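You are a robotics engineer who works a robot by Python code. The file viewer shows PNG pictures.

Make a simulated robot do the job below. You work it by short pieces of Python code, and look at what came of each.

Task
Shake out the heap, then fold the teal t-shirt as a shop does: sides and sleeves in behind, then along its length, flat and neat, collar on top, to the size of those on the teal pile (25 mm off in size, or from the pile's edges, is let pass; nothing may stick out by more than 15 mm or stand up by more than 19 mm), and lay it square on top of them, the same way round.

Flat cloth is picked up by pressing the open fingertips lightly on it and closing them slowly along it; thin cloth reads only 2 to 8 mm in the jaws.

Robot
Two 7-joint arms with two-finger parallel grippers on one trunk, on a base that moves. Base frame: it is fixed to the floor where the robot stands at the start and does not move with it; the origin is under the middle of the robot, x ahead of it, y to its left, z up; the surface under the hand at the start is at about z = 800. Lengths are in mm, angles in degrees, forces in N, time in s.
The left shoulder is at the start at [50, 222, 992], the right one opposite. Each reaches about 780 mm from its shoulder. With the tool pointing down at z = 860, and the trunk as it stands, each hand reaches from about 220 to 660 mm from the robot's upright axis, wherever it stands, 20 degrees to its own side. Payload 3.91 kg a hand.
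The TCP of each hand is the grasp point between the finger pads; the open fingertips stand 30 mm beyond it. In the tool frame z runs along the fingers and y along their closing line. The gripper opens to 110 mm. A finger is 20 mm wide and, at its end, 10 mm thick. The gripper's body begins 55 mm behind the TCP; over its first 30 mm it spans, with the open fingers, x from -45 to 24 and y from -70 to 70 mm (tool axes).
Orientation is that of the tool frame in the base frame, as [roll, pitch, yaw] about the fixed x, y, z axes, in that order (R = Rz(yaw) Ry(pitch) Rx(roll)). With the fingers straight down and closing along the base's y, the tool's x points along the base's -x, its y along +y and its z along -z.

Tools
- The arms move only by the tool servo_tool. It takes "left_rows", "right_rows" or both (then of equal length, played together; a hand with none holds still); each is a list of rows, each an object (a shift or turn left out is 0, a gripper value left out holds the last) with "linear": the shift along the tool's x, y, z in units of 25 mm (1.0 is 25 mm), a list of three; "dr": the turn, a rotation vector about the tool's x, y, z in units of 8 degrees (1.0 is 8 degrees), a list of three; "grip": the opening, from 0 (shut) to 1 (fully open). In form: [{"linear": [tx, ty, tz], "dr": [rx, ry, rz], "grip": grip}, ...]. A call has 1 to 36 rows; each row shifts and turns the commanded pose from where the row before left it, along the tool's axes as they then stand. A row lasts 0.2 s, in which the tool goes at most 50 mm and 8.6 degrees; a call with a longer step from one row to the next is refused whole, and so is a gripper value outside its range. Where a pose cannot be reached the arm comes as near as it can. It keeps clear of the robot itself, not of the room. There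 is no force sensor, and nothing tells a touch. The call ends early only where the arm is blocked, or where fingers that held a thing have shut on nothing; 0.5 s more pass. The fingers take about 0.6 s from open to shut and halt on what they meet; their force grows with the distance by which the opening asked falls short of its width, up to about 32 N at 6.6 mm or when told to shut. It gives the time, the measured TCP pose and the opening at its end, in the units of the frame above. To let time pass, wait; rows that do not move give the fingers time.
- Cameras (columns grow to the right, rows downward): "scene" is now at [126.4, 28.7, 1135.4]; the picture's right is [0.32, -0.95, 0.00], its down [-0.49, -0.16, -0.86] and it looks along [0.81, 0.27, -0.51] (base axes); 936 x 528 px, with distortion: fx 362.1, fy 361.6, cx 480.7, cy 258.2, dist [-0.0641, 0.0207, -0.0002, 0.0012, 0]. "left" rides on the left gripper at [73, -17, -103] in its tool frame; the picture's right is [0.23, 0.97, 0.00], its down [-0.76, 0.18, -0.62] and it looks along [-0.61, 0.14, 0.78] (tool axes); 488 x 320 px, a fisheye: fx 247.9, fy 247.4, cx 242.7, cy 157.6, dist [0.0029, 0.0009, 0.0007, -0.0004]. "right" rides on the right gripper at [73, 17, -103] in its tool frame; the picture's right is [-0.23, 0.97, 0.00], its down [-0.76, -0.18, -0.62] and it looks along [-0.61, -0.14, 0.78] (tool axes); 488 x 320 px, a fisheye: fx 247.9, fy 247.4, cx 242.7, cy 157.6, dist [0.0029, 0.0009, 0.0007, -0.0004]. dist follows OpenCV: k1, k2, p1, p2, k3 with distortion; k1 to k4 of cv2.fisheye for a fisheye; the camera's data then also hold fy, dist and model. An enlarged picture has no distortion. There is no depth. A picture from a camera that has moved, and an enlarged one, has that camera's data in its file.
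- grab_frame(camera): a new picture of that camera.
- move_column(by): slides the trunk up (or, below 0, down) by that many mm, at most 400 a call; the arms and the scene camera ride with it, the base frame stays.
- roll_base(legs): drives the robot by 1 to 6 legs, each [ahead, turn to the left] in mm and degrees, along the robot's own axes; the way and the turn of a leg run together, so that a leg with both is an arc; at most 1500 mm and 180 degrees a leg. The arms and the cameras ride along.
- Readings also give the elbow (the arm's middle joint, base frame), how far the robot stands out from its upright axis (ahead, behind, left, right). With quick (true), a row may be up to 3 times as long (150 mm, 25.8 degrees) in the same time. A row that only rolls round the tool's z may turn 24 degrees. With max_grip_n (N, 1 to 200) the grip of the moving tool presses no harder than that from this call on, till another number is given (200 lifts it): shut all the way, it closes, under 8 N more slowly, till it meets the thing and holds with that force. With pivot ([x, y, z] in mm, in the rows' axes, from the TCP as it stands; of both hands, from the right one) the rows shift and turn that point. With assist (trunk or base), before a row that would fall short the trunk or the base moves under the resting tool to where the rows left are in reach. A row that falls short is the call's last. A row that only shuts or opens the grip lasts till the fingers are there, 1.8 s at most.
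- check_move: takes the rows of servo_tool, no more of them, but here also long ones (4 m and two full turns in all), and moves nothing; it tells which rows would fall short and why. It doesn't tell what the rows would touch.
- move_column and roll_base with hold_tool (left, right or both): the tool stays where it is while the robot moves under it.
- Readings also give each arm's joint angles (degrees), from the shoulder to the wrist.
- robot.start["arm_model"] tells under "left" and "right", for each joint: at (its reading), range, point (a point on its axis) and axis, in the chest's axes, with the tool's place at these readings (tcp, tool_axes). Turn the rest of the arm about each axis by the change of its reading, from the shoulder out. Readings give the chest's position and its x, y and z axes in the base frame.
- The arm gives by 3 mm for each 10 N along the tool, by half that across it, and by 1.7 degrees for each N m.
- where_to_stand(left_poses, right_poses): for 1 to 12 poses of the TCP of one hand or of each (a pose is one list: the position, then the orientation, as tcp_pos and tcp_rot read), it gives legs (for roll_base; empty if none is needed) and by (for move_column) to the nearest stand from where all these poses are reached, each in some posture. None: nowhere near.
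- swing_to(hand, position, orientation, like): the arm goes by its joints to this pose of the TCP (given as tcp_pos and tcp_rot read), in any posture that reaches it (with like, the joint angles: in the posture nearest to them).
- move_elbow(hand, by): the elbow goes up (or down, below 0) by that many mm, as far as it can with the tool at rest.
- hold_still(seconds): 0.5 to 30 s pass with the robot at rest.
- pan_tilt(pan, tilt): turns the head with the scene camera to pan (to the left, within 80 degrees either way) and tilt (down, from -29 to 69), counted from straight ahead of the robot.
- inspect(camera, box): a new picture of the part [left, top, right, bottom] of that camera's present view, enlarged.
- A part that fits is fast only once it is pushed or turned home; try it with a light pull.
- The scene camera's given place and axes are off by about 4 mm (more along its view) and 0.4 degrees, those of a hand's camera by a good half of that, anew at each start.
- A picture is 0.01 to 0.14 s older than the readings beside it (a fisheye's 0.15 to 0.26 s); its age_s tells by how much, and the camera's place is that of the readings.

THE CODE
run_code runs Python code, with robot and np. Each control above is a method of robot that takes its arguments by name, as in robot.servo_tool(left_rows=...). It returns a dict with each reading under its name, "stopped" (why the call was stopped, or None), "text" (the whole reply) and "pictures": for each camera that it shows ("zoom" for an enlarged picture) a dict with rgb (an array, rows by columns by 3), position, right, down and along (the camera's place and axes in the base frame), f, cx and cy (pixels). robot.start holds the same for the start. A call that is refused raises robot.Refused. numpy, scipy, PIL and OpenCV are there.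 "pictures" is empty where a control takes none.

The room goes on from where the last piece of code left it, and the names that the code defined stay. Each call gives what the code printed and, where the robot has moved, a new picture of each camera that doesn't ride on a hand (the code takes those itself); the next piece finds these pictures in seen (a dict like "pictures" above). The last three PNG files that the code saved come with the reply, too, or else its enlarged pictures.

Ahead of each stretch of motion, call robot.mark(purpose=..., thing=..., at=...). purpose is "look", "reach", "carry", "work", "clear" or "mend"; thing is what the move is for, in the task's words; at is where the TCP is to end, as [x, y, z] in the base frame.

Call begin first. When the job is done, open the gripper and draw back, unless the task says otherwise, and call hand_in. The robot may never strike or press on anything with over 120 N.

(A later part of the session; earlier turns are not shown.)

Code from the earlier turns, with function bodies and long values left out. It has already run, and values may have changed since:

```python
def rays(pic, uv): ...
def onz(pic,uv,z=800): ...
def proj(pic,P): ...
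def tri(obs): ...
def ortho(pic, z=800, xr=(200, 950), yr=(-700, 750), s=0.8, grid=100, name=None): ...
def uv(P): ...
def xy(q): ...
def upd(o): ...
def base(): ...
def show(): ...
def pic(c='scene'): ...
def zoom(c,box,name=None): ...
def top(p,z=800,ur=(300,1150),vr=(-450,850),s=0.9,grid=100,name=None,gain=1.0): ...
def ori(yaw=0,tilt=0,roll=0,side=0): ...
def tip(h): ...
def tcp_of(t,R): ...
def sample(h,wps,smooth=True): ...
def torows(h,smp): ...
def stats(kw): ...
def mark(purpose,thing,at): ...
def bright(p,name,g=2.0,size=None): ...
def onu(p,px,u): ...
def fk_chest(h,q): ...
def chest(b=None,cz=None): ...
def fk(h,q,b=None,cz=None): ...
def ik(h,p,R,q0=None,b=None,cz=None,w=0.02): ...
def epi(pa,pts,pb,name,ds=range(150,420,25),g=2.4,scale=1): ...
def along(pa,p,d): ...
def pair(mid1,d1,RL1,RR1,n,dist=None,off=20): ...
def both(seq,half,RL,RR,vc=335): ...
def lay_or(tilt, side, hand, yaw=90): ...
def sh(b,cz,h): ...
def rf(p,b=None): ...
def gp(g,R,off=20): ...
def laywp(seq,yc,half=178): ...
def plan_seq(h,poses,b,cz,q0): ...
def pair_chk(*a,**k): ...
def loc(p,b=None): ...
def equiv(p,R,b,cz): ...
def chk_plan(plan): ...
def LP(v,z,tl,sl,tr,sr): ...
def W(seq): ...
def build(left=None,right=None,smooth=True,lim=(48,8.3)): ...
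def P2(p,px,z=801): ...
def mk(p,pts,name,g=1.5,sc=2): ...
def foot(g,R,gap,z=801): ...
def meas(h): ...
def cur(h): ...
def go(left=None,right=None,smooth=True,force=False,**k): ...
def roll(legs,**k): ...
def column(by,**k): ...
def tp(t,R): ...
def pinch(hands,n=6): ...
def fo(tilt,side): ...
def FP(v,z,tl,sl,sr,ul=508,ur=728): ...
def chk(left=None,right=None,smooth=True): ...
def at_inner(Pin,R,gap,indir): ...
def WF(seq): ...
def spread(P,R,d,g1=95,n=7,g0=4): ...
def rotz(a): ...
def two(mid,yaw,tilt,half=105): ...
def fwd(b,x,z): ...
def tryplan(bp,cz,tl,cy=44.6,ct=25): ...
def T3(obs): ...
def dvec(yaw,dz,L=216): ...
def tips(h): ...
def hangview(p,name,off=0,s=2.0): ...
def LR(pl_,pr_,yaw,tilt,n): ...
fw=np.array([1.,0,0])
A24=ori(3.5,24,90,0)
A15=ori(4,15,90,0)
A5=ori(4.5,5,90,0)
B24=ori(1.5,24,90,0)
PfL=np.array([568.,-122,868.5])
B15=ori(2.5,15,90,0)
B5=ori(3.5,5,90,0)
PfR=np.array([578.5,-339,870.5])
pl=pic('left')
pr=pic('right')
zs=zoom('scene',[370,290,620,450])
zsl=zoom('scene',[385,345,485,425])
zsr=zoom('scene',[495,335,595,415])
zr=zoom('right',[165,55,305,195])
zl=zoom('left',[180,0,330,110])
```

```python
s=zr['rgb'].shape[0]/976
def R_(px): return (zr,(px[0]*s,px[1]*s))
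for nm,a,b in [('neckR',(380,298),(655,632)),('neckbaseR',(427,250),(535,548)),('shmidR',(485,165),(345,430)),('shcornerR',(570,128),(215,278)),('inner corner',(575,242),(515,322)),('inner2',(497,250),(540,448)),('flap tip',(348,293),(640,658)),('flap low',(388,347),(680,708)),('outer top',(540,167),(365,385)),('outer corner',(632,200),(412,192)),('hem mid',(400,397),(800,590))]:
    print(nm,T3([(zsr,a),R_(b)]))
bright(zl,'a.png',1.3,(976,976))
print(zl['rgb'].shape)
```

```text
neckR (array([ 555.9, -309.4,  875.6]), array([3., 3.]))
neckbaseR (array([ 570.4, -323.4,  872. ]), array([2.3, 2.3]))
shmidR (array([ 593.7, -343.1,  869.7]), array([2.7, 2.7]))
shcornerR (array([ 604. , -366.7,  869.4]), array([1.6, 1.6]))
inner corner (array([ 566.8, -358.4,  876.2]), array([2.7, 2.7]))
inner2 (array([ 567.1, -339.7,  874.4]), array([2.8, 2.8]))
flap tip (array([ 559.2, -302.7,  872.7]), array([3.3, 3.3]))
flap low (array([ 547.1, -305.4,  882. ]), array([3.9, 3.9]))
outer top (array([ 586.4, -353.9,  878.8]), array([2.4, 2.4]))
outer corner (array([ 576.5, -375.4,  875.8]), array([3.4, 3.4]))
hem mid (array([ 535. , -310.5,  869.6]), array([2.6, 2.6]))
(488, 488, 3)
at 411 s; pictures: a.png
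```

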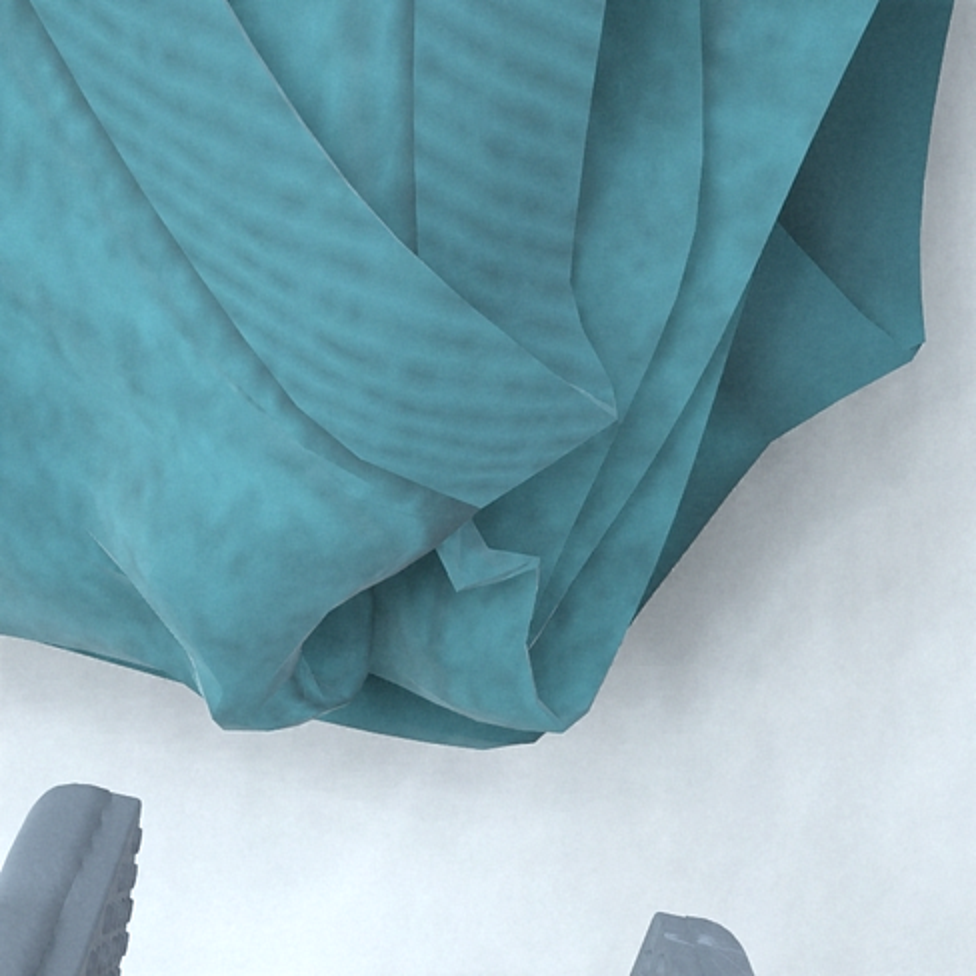

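```python
def L_(px): return (zl,(px[0]/2,px[1]/2))
for nm,a,b in [('neckL',(453,317),(617,415)),('neckbaseL',(390,255),(483,507)),('shmid',(305,215),(330,612)),('corner top',(250,175),(222,727)),('flapedge',(275,272),(360,690)),('hem kink',(365,312),(538,560)),('hem corner',(290,400),(560,730)),('bump',(320,105),(95,540)),('band',(520,262),(572,280))]:
    print(nm,T3([(zsl,a),L_(b)]))
qL=np.array([86.7, 36.7, -105.0, 112.0, -104.2, 74.9, -3.0]); qR=np.array([74.9, 40.1, -89.8, 108.8, -108.6, 82.2, 151.7])
def seqik(h,q,poses,b,cz):
    out=[]
    for p,R in poses:
        q,e=ik(h,p,R,q,b,cz); out.append((np.round(q),round(e,1)))
    return out
for back,cz in [(0,1236),(100,1236),(160,1236),(160,1140),(220,1140)]:
    b=(145.6-back,-200+back*0.078,-4.5)
    for tilt,yl,yr in [(55,-10,20),(55,-20,30),(65,-15,30)]:
        pl_=[];pr_=[]
        for t in np.linspace(0.2,1,5):
            A=ori(4+(yl-4)*t,5+(tilt-5)*t,90); Bq=ori(4+(yr-4)*t,5+(tilt-5)*t,90)
            pl_.append((tp([585-60*t,-150,900-25*t],A),A)); pr_.append((tp([585-60*t,-320,900-25*t],Bq),Bq))
        print(back,cz,tilt,yl,yr,seqik('left',qL,pl_,b,cz)[-1],seqik('right',qR,pr_,b,cz)[-1])
```

```text
neckL (array([ 548. , -159.3,  878.6]), array([0.6, 0.6]))
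neckbaseL (array([ 559.7, -146.1,  886.6]), array([0.1, 0.1]))
shmid (array([ 573.9, -126.3,  881.9]), array([1.2, 1.2]))
corner top (array([ 582.5, -111.9,  888.1]), array([0.7, 0.7]))
flapedge (array([ 567.1, -116.5,  871.3]), array([0.9, 0.9]))
hem kink (array([ 550.9, -140.3,  878. ]), array([0.5, 0.5]))
hem corner (array([ 538.3, -120.2,  866.7]), array([2.4, 2.4]))
bump (array([ 603.4, -126.7,  883. ]), array([0., 0.]))
band (array([ 558.1, -172.5,  882.6]), array([2.8, 2.8]))
0 1236 55 -10 20 (array([  88.,    3., -144.,  125., -161.,   93.,   56.]), 20.0) (array([ -27.,  -20.,   -1.,  127., -161.,   54.,   44.]), 3.8)
0 1236 55 -20 30 (array([  92.,    5., -144.,  127., -161.,   86.,   49.]), 39.3) (array([ -16.,   24.,  -22.,  126., -161.,   46.,   86.]), 0.0)
0 1236 65 -15 30 (array([  85.,   -1., -144.,  123., -161.,  101.,   56.]), 47.0) (array([ -27.,   -8.,    1.,  122., -137.,   49.,   32.]), 0.0)
100 1236 55 -10 20 (array([  94.,    8., -144.,  111., -161.,   72.,   48.]), 16.7) (array([  -5.,   -6.,   -4.,  110., -161.,   55.,   61.]), 8.7)
100 1236 55 -20 30 (array([  97.,   11., -144.,  112., -161.,   63.,   40.]), 34.4) (array([  22.,   42.,  -53.,  109., -161.,   37.,  119.]), 0.1)
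100 1236 65 -15 30 (array([  92.,    4., -144.,  109., -161.,   79.,   48.]), 45.7) (array([   6.,   33.,  -36.,  106., -158.,   26.,   99.]), 0.0)
160 1236 55 -10 20 (array([  94.,    9., -144.,  100., -161.,   61.,   44.]), 12.6) (array([  11.,   13.,  -23.,   98., -161.,   48.,   89.]), 4.8)
160 1236 55 -20 30 (array([  97.,   12., -144.,  100., -161.,   51.,   36.]), 28.9) (array([  49.,   42.,  -80.,   96., -161.,   27.,  138.]), 0.0)
160 1236 65 -15 30 (array([  93.,    6., -144.,   99., -161.,   67.,   44.]), 42.8) (array([  25.,   37.,  -53.,   94., -161.,   20.,  116.]), 0.0)
160 1140 55 -10 20 (array([  94.,   27., -124.,  113., -161.,   67.,   22.]), 0.1) (array([  63.,   45.,  -85.,  111., -160.,   48.,  153.]), 0.0)
160 1140 55 -20 30 (array([  90.,   35., -116.,  113., -161.,   56.,    6.]), 7.7) (array([  63.,   48.,  -83.,  108., -148.,   36.,  136.]), 0.0)
160 1140 65 -15 30 (array([ 108.,   10., -144.,  113., -161.,   66.,   46.]), 24.8) (array([  44.,   47.,  -66.,  108., -161.,   30.,  134.]), 0.0)
220 1140 55 -10 20 (array([  81.,   29., -105.,   99., -161.,   61.,    2.]), 0.0) (array([  64.,   39.,  -82.,   96., -152.,   42.,  143.]), 0.0)
220 1140 55 -20 30 (array([  78.,   35., -101.,  100., -160.,   50.,   -9.]), 0.0) (array([  65.,   41.,  -81.,   93., -136.,   32.,  123.]), 0.0)
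220 1140 65 -15 30 (array([ 107.,   11., -144.,  100., -161.,   54.,   42.]), 21.9) (array([  55.,   42.,  -74.,   94., -152.,   23.,  131.]), 0.0)
at 411 s; pictures: none, as the robot has not moved
```

```python
B3=ori(8,3,90,0)
dr=np.array([np.cos(np.radians(8)),np.sin(np.radians(8)),0])
PH=np.array([606.,-353,864.5])
mark('work','teal t-shirt: flatten the hem corner',at_inner(PH,B3,70,dr))
go(right=[(4,at_inner(PH+[2,0,28],B3,4,dr),B3,4/110),(3,at_inner(PH,B3,4,dr),B3,None)])
print(meas('right')[0]-cur('right')[0])
go(right=[(7,at_inner(PH,B3,72,dr),B3,(4/110,72/110))],smooth=False)
zsr=zoom('scene',[480,320,620,430]); bright(zsr,'a.png',1.6)
zr=zoom('right',[150,30,350,200]); bright(zr,'b.png',1.6,(976,976))
```

```text
right meas-cmd [1.3 0.1 2.7]
left uvz [ 552.2 -109.8  951.2] rot [-175.0, -0.1, -99.7] gap 55.6 q [86.6, 36.6, -105.0, 112.0, -104.3, 74.9, -3.0] elb [ 475.2  160.7 1216. ]
right uvz [ 603.7 -353.4  897.1] rot [-177.1, -0.1, -96.3] gap 3.4 q [70.7, 30.2, -91.2, 88.5, -108.8, 76.9, 138.4] elb [ 419.9 -576.5 1148. ]
base [ 145.7 -200.1   -4.5] chest z 1236.4 t 413.0 out [520.0, 290.0, 450.0, 420.0] head [-0.1, 40.1]
[1.3 0.1 2.7]
right meas-cmd [1.5 0.5 2.6]
left uvz [ 552.5 -109.7  950.9] rot [-175.0, -0.1, -99.7] gap 55.6 q [86.6, 36.6, -105.0, 112.0, -104.3, 74.9, -3.0] elb [ 475.2  160.7 1216. ]
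right uvz [ 570.4 -357.7  895.2] rot [-176.5, 0.3, -96.1] gap 72.1 q [69.4, 35.0, -91.8, 98.1, -111.6, 76.7, 143.4] elb [ 404.4 -596.9 1146. ]
base [ 145.7 -200.    -4.5] chest z 1236.2 t 414.7 out [490.0, 290.0, 450.0, 440.0] head [-0.1, 40.1]
at 415 s; pictures: scene, a.png, b.png
```

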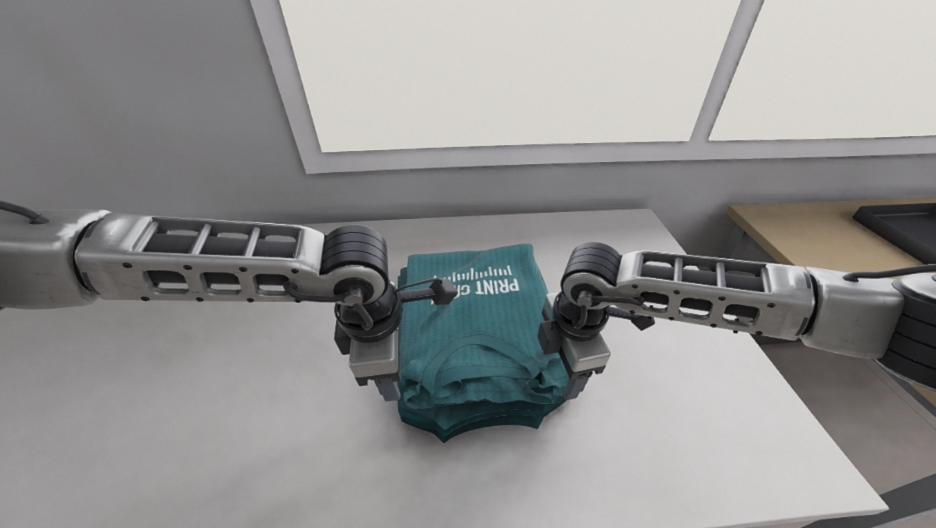

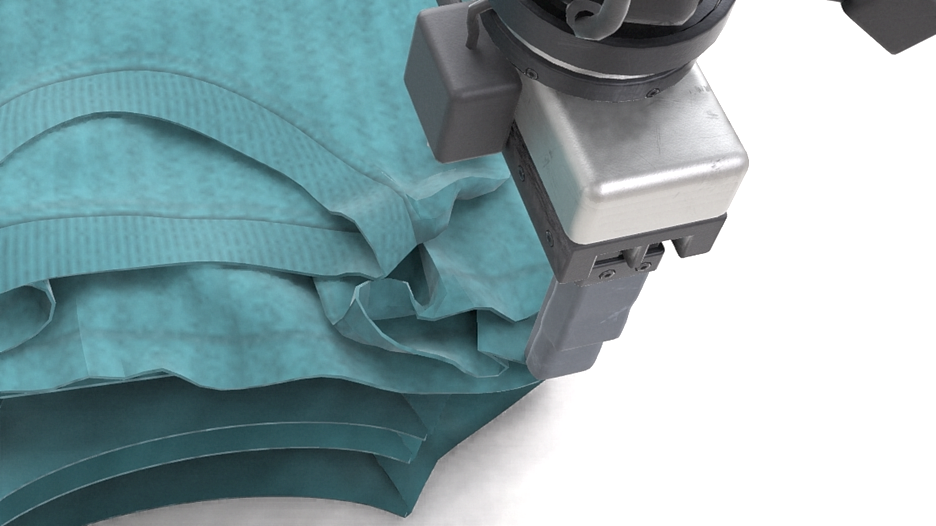

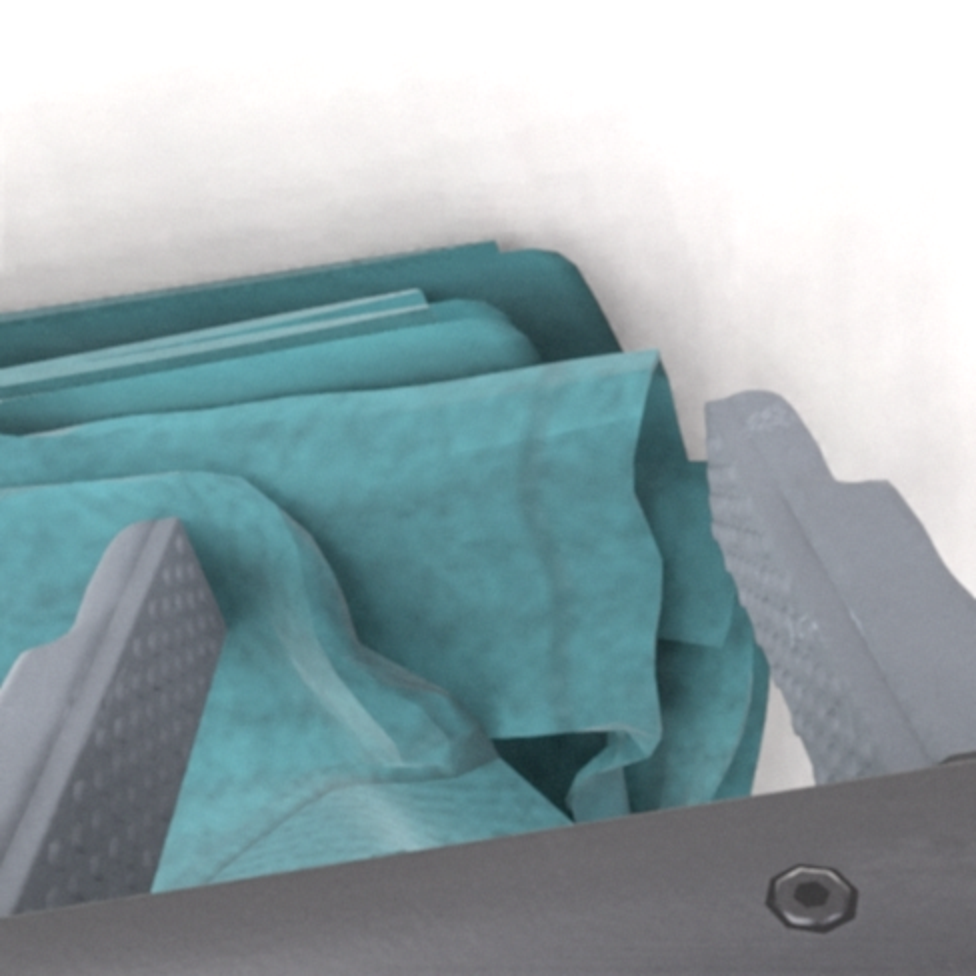

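```python
s=0.5
for nm,a,b in [('neckbase',(418,243),(495,757)),('kink',(457,200),(355,640)),('hemflap corner',(420,318),(655,745)),('hem edge',(475,310),(660,640)),('inner corner',(500,372),(725,645)),('inner2',(478,350),(660,640))]:
    print(nm,T3([(zsr,a),R_(b)]))
for nm,b,z in [('corner',(250,480),870),('side',(0,490),868),('hemcorner',(658,352),865),('hem side',(300,395),862),('kink',(355,640),872),('sh',(440,690),876)]:
    print(nm,P2(zr,(b[0]*s,b[1]*s),z))
print(tips('right'))
z5=zoom('scene',[515,345,575,400]); bright(z5,'a.png',1.7)
pr=pic('right'); bright(pr,'b.png',1.5,(976,640))
```

```text
neckbase (array([ 569.1, -324.5,  878. ]), array([2.8, 2.8]))
kink (array([ 589.5, -342.7,  870.2]), array([2.5, 2.5]))
hemflap corner (array([ 544.5, -321.3,  873.7]), array([3.7, 3.7]))
hem edge (array([ 545.2, -340.4,  872.9]), array([4.9, 4.9]))
inner corner (array([ 530.9, -341.3,  870.1]), array([0.9, 0.9]))
inner2 (array([ 540.6, -338. ,  864.7]), array([0.1, 0.1]))
corner [[ 597.6 -371.8  870. ]]
side [[ 634.6 -371.5  868. ]]
hemcorner [[ 542.5 -383.8  865. ]]
hem side [[ 590.4 -380.1  862. ]]
kink [[ 586.7 -345.7  872. ]]
sh [[ 574.2 -338.7  876. ]]
[ 572.2 -357.3  865.3]
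at 415 s; pictures: a.png, b.png
```

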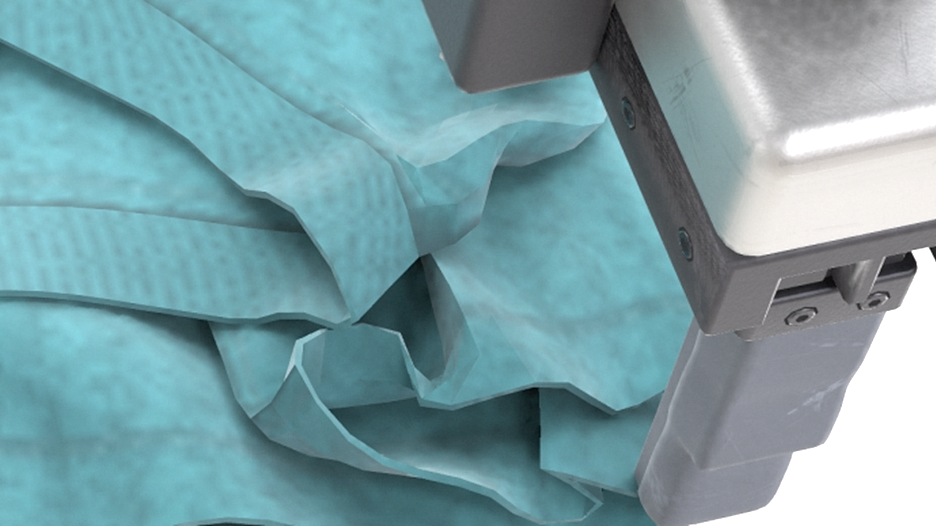

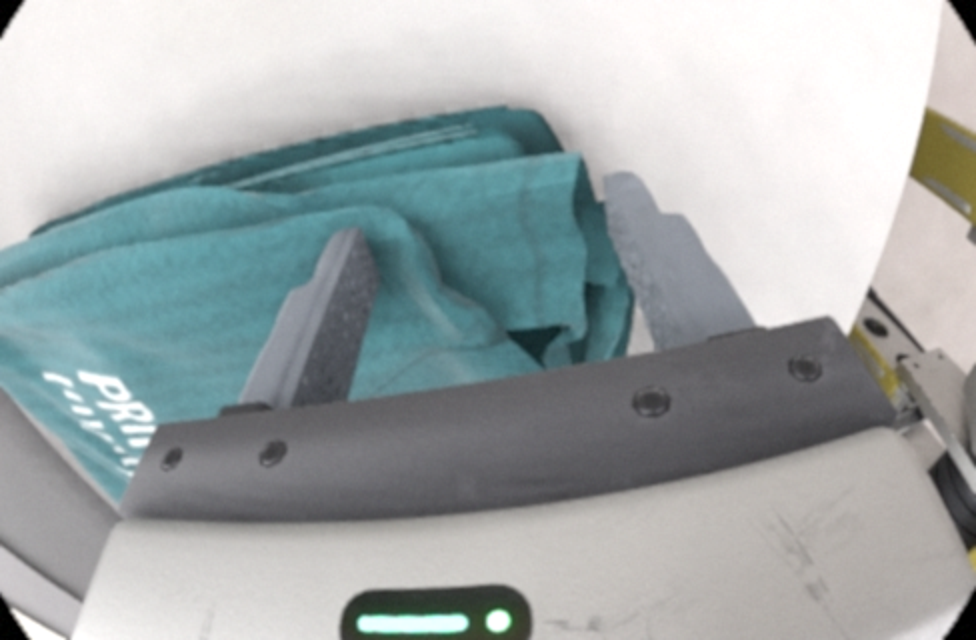

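```python
Bm10=ori(8,-10,90,0); Bm3=ori(8,-3,90,0)
PH=np.array([607.,-353,865.8])
Al=ori(-6,-5,90,0); dl=np.array([np.cos(np.radians(-6)),np.sin(np.radians(-6)),0])
PHL=np.array([600.,-126,869.5])
mark('reach','teal t-shirt: pinch the shoulders of the collar half',at_inner(PH,Bm3,4,dr))
go(right=[(2,at_inner(PH,Bm10,72,dr),Bm10,72/110),(3,at_inner(PH,Bm10,38,dr),Bm10,(72/110,38/110)),(2,at_inner(PH,Bm3,28,dr),Bm3,(38/110,28/110)),(4,at_inner(PH,Bm3,4,dr),Bm3,(28/110,0)),(2,None,None,0)],
   left=[(3,at_inner(PHL+[0,2,30],Al,38,dl),Al,38/110),(3,at_inner(PHL,Al,38,dl),Al,None),(5,at_inner(PHL,Al,4,dl),Al,(38/110,0)),(2,None,None,0)],smooth=False)
zr=zoom('right',[150,20,330,180]); bright(zr,'a.png',1.6,(976,976))
zl=zoom('left',[150,20,330,180]); bright(zl,'b.png',1.4,(976,976))
zs=zoom('scene',[380,320,600,440]); bright(zs,'c.png',1.6)
```

```text
left meas-cmd [-0.8  0.   0.9]
right meas-cmd [-0.9 -0.3  1.9]
left uvz [ 599.8 -126.   900.5] rot [175.0, 0.3, -109.6] gap 7.1 q [81.0, 26.4, -105.3, 86.5, -92.8, 73.1, -30.1] elb [ 492.4  112.5 1188. ]
right uvz [ 605.7 -353.4  897.8] rot [176.9, 0.1, -96.1] gap 2.9 q [72.1, 27.2, -91.8, 82.1, -102.4, 80.2, 133.9] elb [ 429.7 -561.7 1152. ]
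base [ 145.6 -200.    -4.5] chest z 1236.3 t 417.4 out [540.0, 290.0, 410.0, 400.0] head [-0.1, 40.1]
at 417 s; pictures: scene, a.png, b.png, c.png
```

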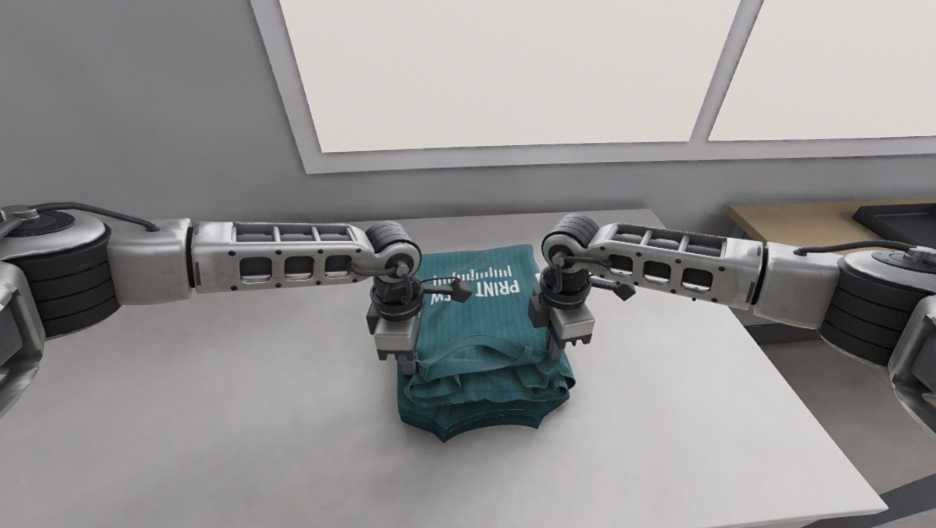

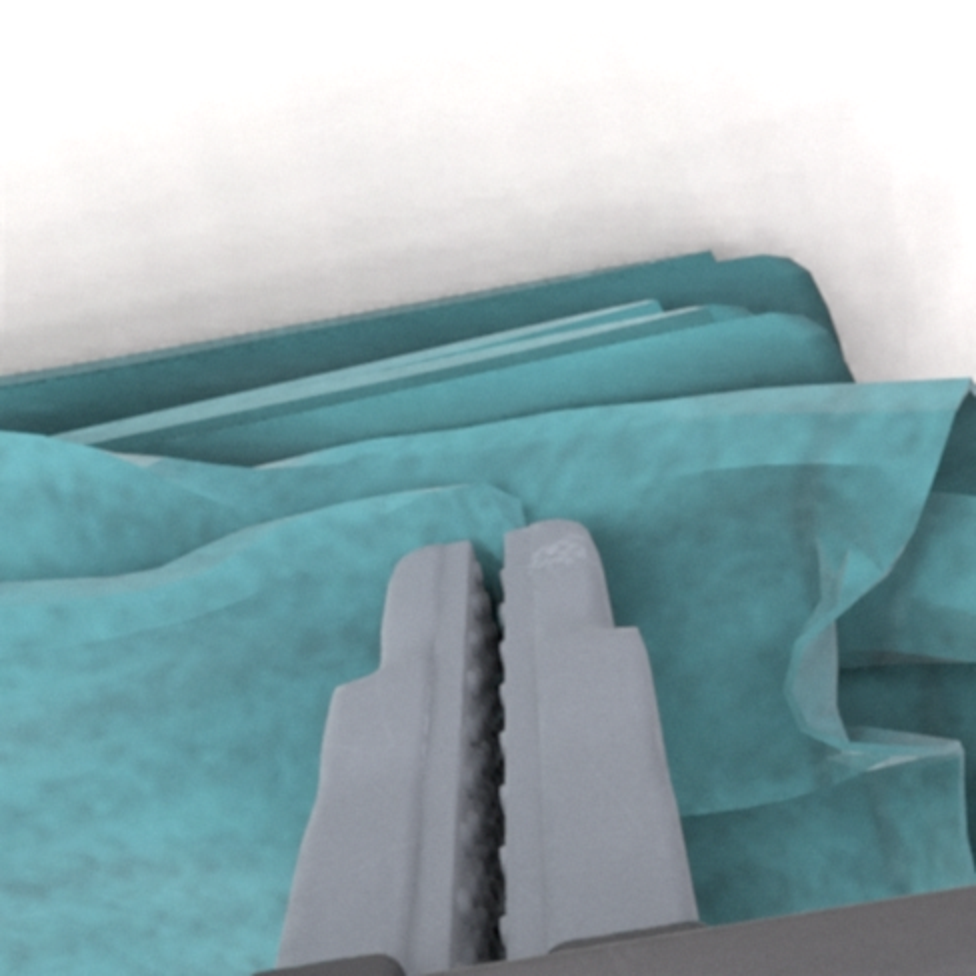

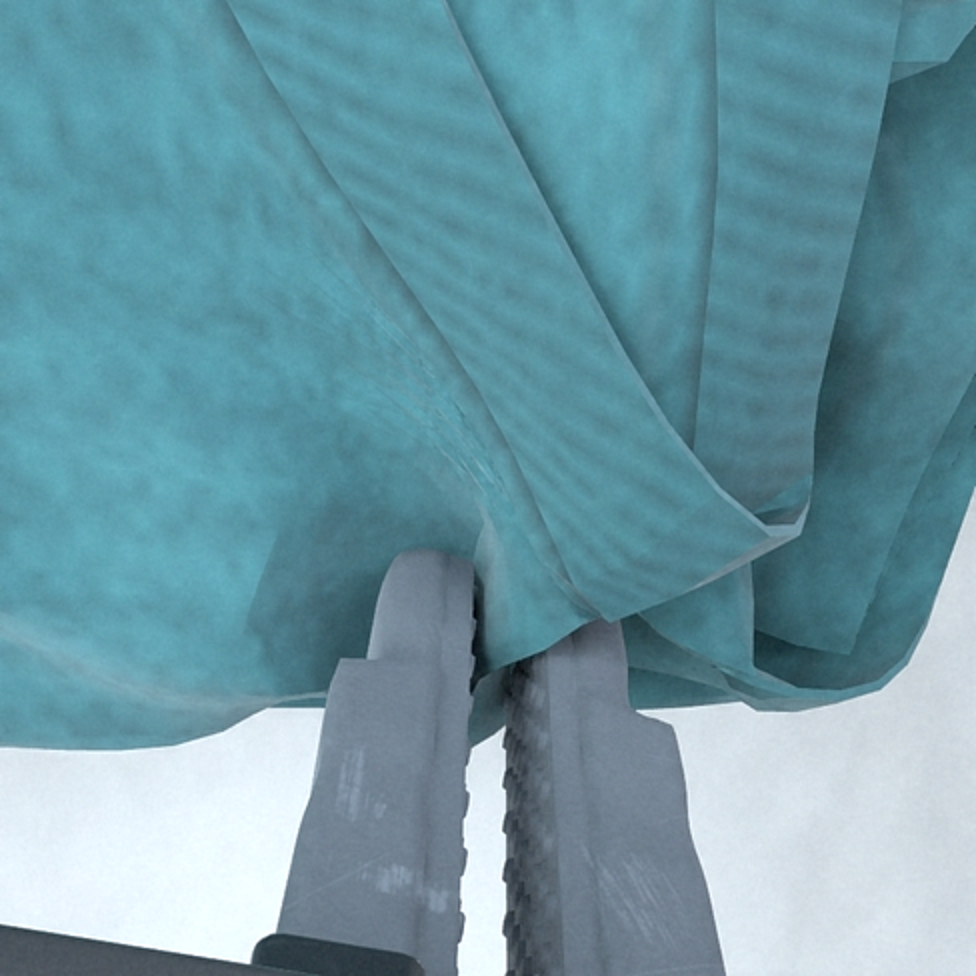

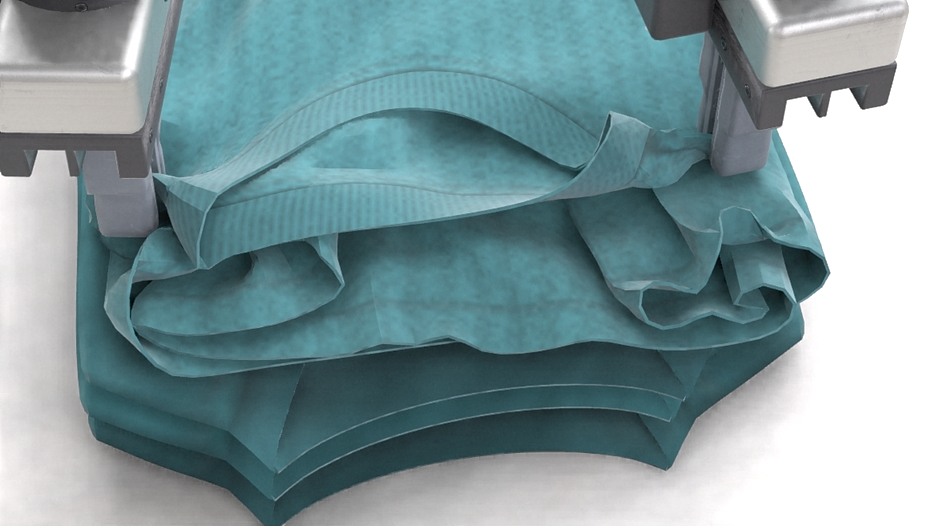

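```python
Al2=ori(-6,6,90,0); Br2=ori(8,6,90,0)
mark('work','teal t-shirt: draw the collar half over the hem',tp([560,-358,870],Br2))
go(left=[(2,tp([597,-127,895],Al),Al,None),(3,tp([580,-129,912],Al2),Al2,None)],right=[(2,tp([604,-354,893],Bm3),Bm3,None),(3,tp([585,-356,910],Br2),Br2,None)])
pr=pic('right'); pl=pic('left'); bright(pr,'a.png',1.5,(976,640)); bright(pl,'b.png',1.3,(976,640))
zs=zoom('scene',[350,225,630,445]); bright(zs,'c.png',1.6)
```

```text
left meas-cmd [ 0.5 -0.2  0.3]
right meas-cmd [-0.2 -0.2 -0.6]
left uvz [ 577.4 -128.8  942.1] rot [-173.9, 0.2, -109.6] gap 4.1 q [86.5, 31.9, -105.9, 105.1, -104.0, 72.2, -14.6] elb [ 485.6  139.6 1215. ]
right uvz [ 581.7 -356.7  939.2] rot [-174.3, 0.1, -96.1] gap 2.6 q [74.7, 35.9, -90.8, 100.9, -108.7, 79.3, 144.3] elb [ 409.5 -600.8 1169. ]
base [ 145.6 -200.    -4.5] chest z 1236.3 t 418.9 out [500.0, 290.0, 430.0, 440.0] head [-0.1, 40.1]
at 419 s; pictures: scene, a.png, b.png, c.png
```

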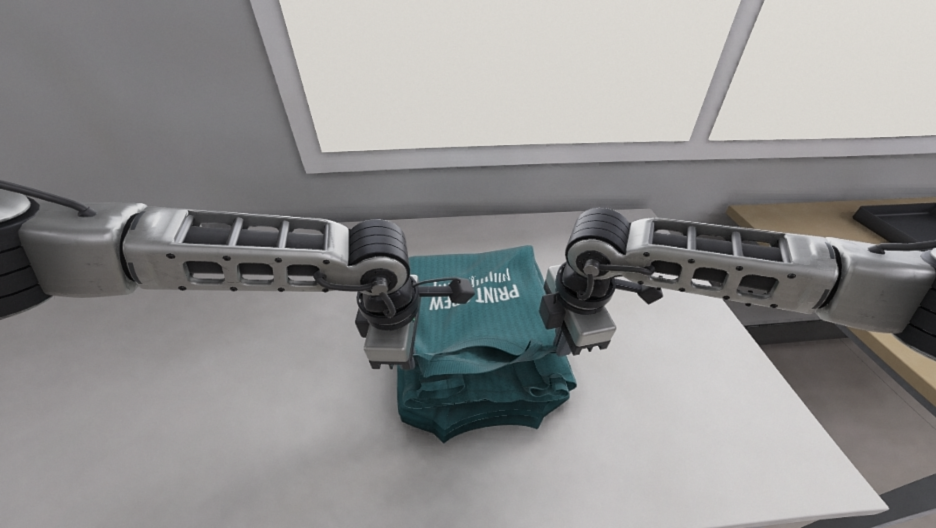

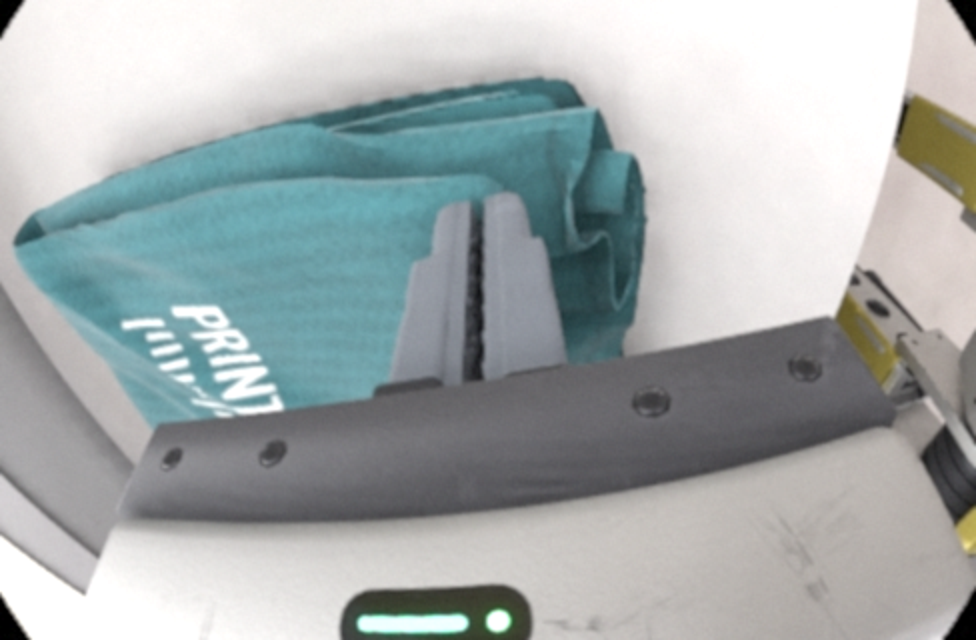

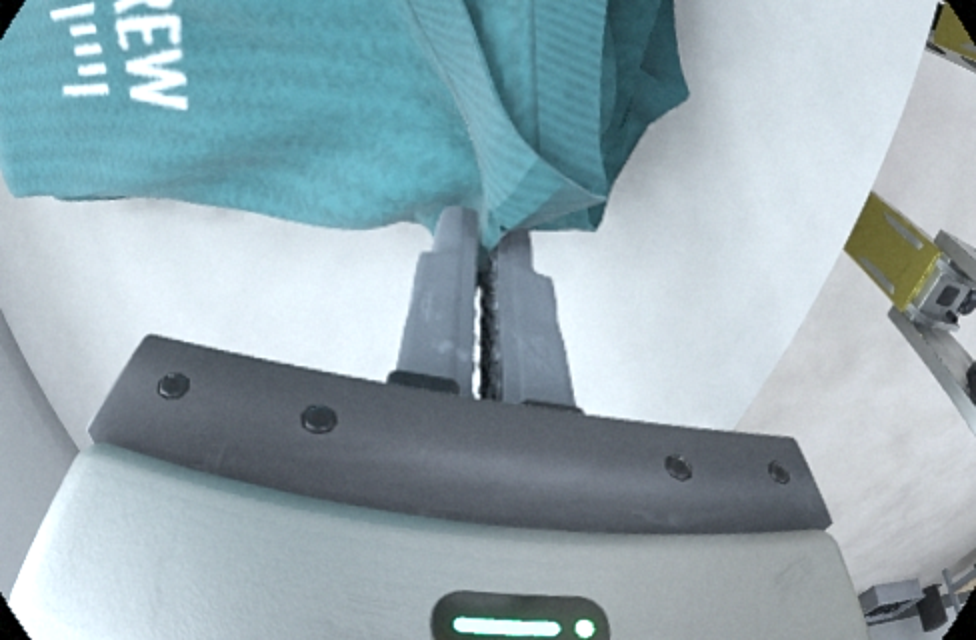

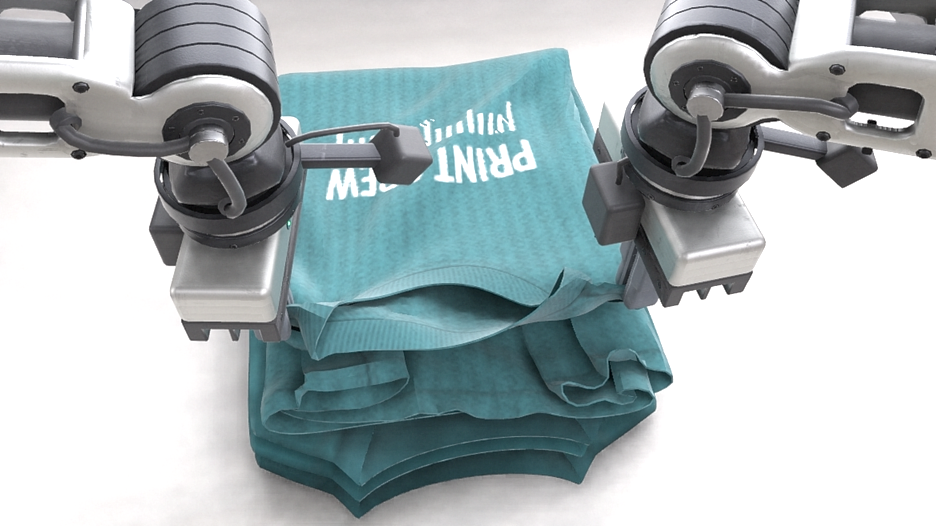

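```python
print('hemR',T3([(zs,(672,380)),(pr,(299,54))]), P2(pr,(299,54),865))
print('hemL',P2(zs,(264,420),866),P2(zs,(300,433),864),'mid',P2(zs,(500,420),862),P2(zs,(620,418),862))
print('FR',T3([(zs,(566,50)),(pr,(8,121))]))
print('FL',T3([(zs,(280,75)),(pl,(7,97))]))
print('neckL',T3([(zs,(318,360)),(pl,(303,99))]))
print(tips('left'),tips('right'))
zs2=zoom('scene',[500,335,590,410]); bright(zs2,'a.png',1.6)
zs3=zoom('scene',[390,335,480,415]); bright(zs3,'b.png',1.6)
```

```text
hemR (array([ 548.8, -380.4,  863.6]), array([4.2, 4.2])) [[ 546.2 -384.   865. ]]
hemL [[ 544.1 -117.2  866. ]] [[ 534.9 -139.6  864. ]] mid [[ 534.6 -263.3  862. ]] [[ 529.9 -338.4  862. ]]
FR (array([ 870.4, -366.3,  885.7]), array([0.4, 0.4]))
FL (array([ 861.8, -105.2,  879. ]), array([1.7, 1.7]))
neckL (array([ 549.2, -154.5,  921.1]), array([1.2, 1.2]))
[ 580.6 -129.   912.3] [ 584.6 -356.2  909.3]
at 419 s; pictures: a.png, b.png
```

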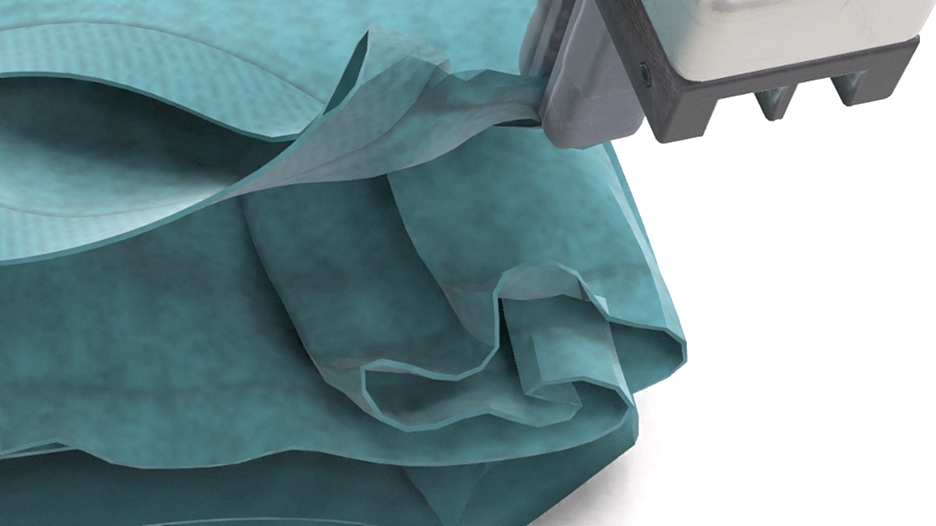

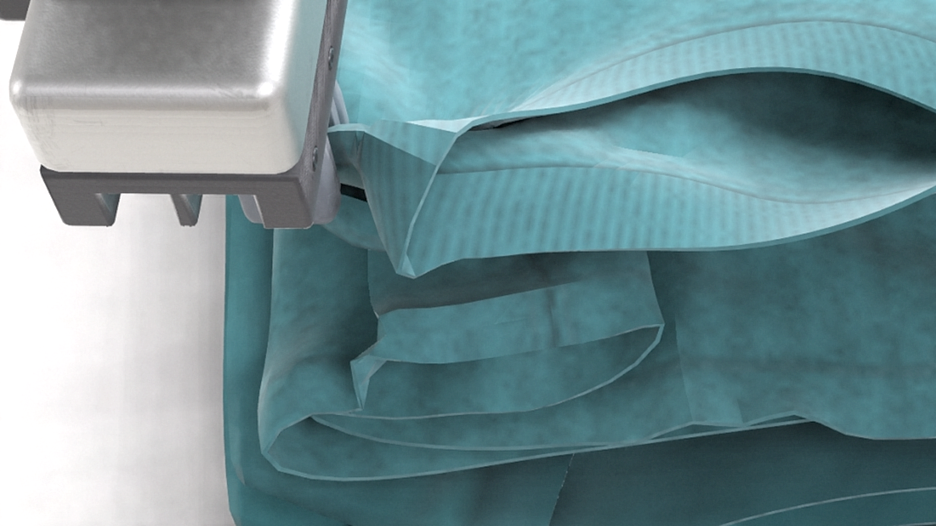

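```python
Al3=ori(-3,16,90,0); Br3=ori(8,16,90,0)
go(left=[(4,tp([560,-131,901],Al3),Al3,None),(3,tp([556,-131,876],Al3),Al3,None)],right=[(4,tp([559,-360,899],Br3),Br3,None),(3,tp([554,-360,874],Br3),Br3,None)])
pr=pic('right'); pl=pic('left'); bright(pr,'a.png',1.5,(976,640)); bright(pl,'b.png',1.3,(976,640))
zs=zoom('scene',[350,225,630,445]); bright(zs,'c.png',1.6)
```

```text
left meas-cmd [-0.1 -0.2  0.2]
right meas-cmd [-0.  -0.   0.3]
left uvz [ 547.6 -130.8  905. ] rot [-164.1, -0.1, -107.2] gap 4.1 q [82.3, 32.0, -112.0, 114.3, -124.5, 69.6, 4.0] elb [ 482.3  140.9 1195. ]
right uvz [ 545.8 -361.2  903.1] rot [-164.0, 0.1, -96.1] gap 2.6 q [67.9, 42.4, -94.7, 113.7, -127.9, 71.9, 155.6] elb [ 379.9 -626.7 1148. ]
base [ 145.7 -200.1   -4.5] chest z 1236.9 t 421.1 out [450.0, 290.0, 430.0, 470.0] head [-0.1, 40.1]
at 421 s; pictures: scene, a.png, b.png, c.png
```

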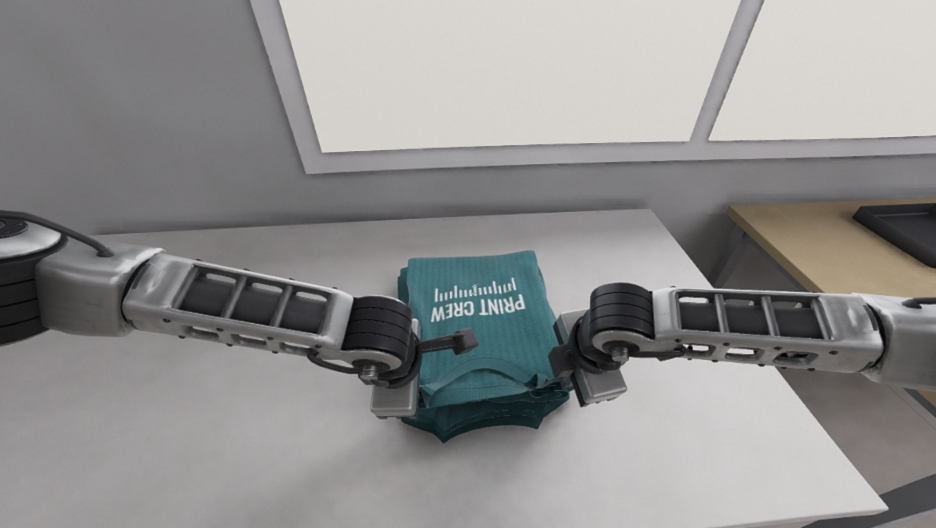

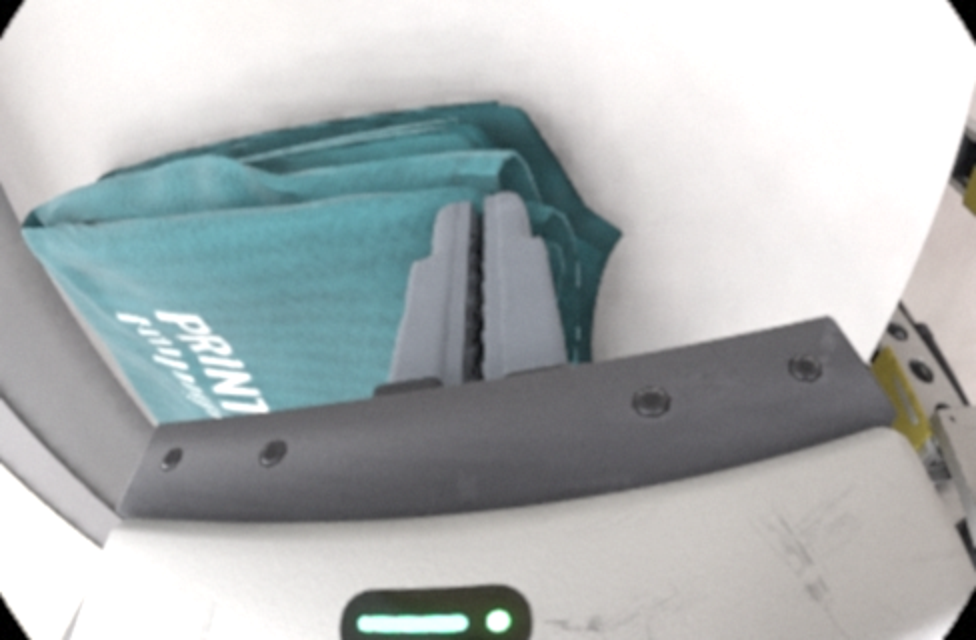

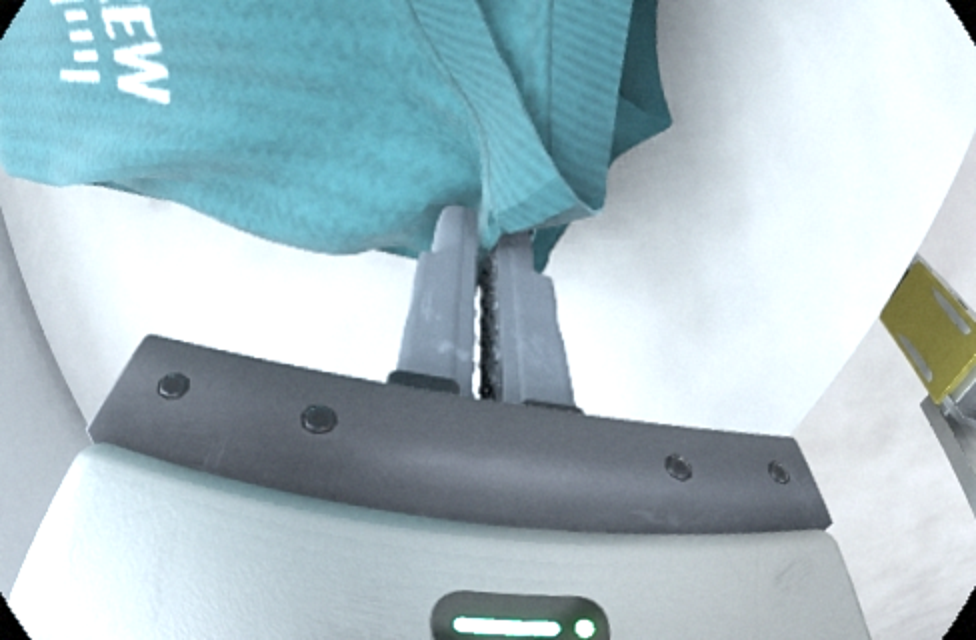

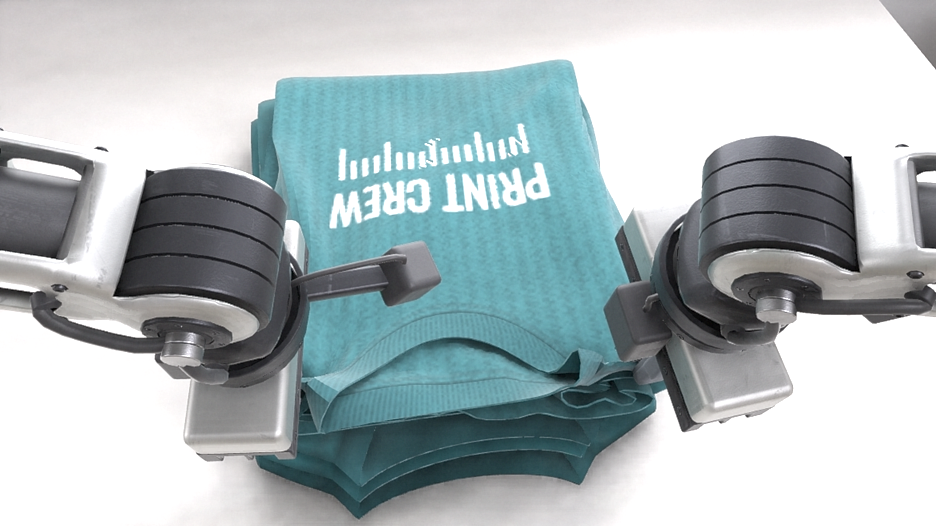

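```python
print('FR',T3([(zs,(571,62)),(pr,(12,114))]))
print('FL',T3([(zs,(277,81)),(pl,(0,85))]))
print('neckL',T3([(zs,(320,434)),(pl,(301,104))]))
print('hemR',P2(pr,(257,76),865),P2(pr,(250,96),870),'hem mid',P2(zs,(500,421),862),P2(zs,(620,419),862),P2(zs,(360,426),862),P2(zs,(430,414),870))
print(tips('left'),tips('right'))
zs2=zoom('scene',[490,350,580,425]); bright(zs2,'a.png',1.6)
zr=zoom('right',[180,40,330,190]); bright(zr,'b.png',1.6,(976,976))
ps=pic('scene'); top(ps,z=870,ur=(480,940),vr=(-440,-30),s=2.0,grid=50,name='c.png',gain=1.5)
```

```text
FR (array([ 856.1, -369.3,  885.2]), array([1.3, 1.3]))
FL (array([ 842. , -109. ,  892.1]), array([2.5, 2.5]))
neckL (array([ 524.8, -153.7,  880.9]), array([0., 0.]))
hemR [[ 545.3 -385.5  865. ]] [[ 549.2 -374.5  870. ]] hem mid [[ 534.2 -263.3  862. ]] [[ 529.6 -338.4  862. ]] [[ 537.9 -176.2  862. ]] [[ 538.  -219.9  870. ]]
[ 555.8 -131.3  876.1] [ 554.  -360.   874.3]
at 421 s; pictures: a.png, b.png, c.png
```

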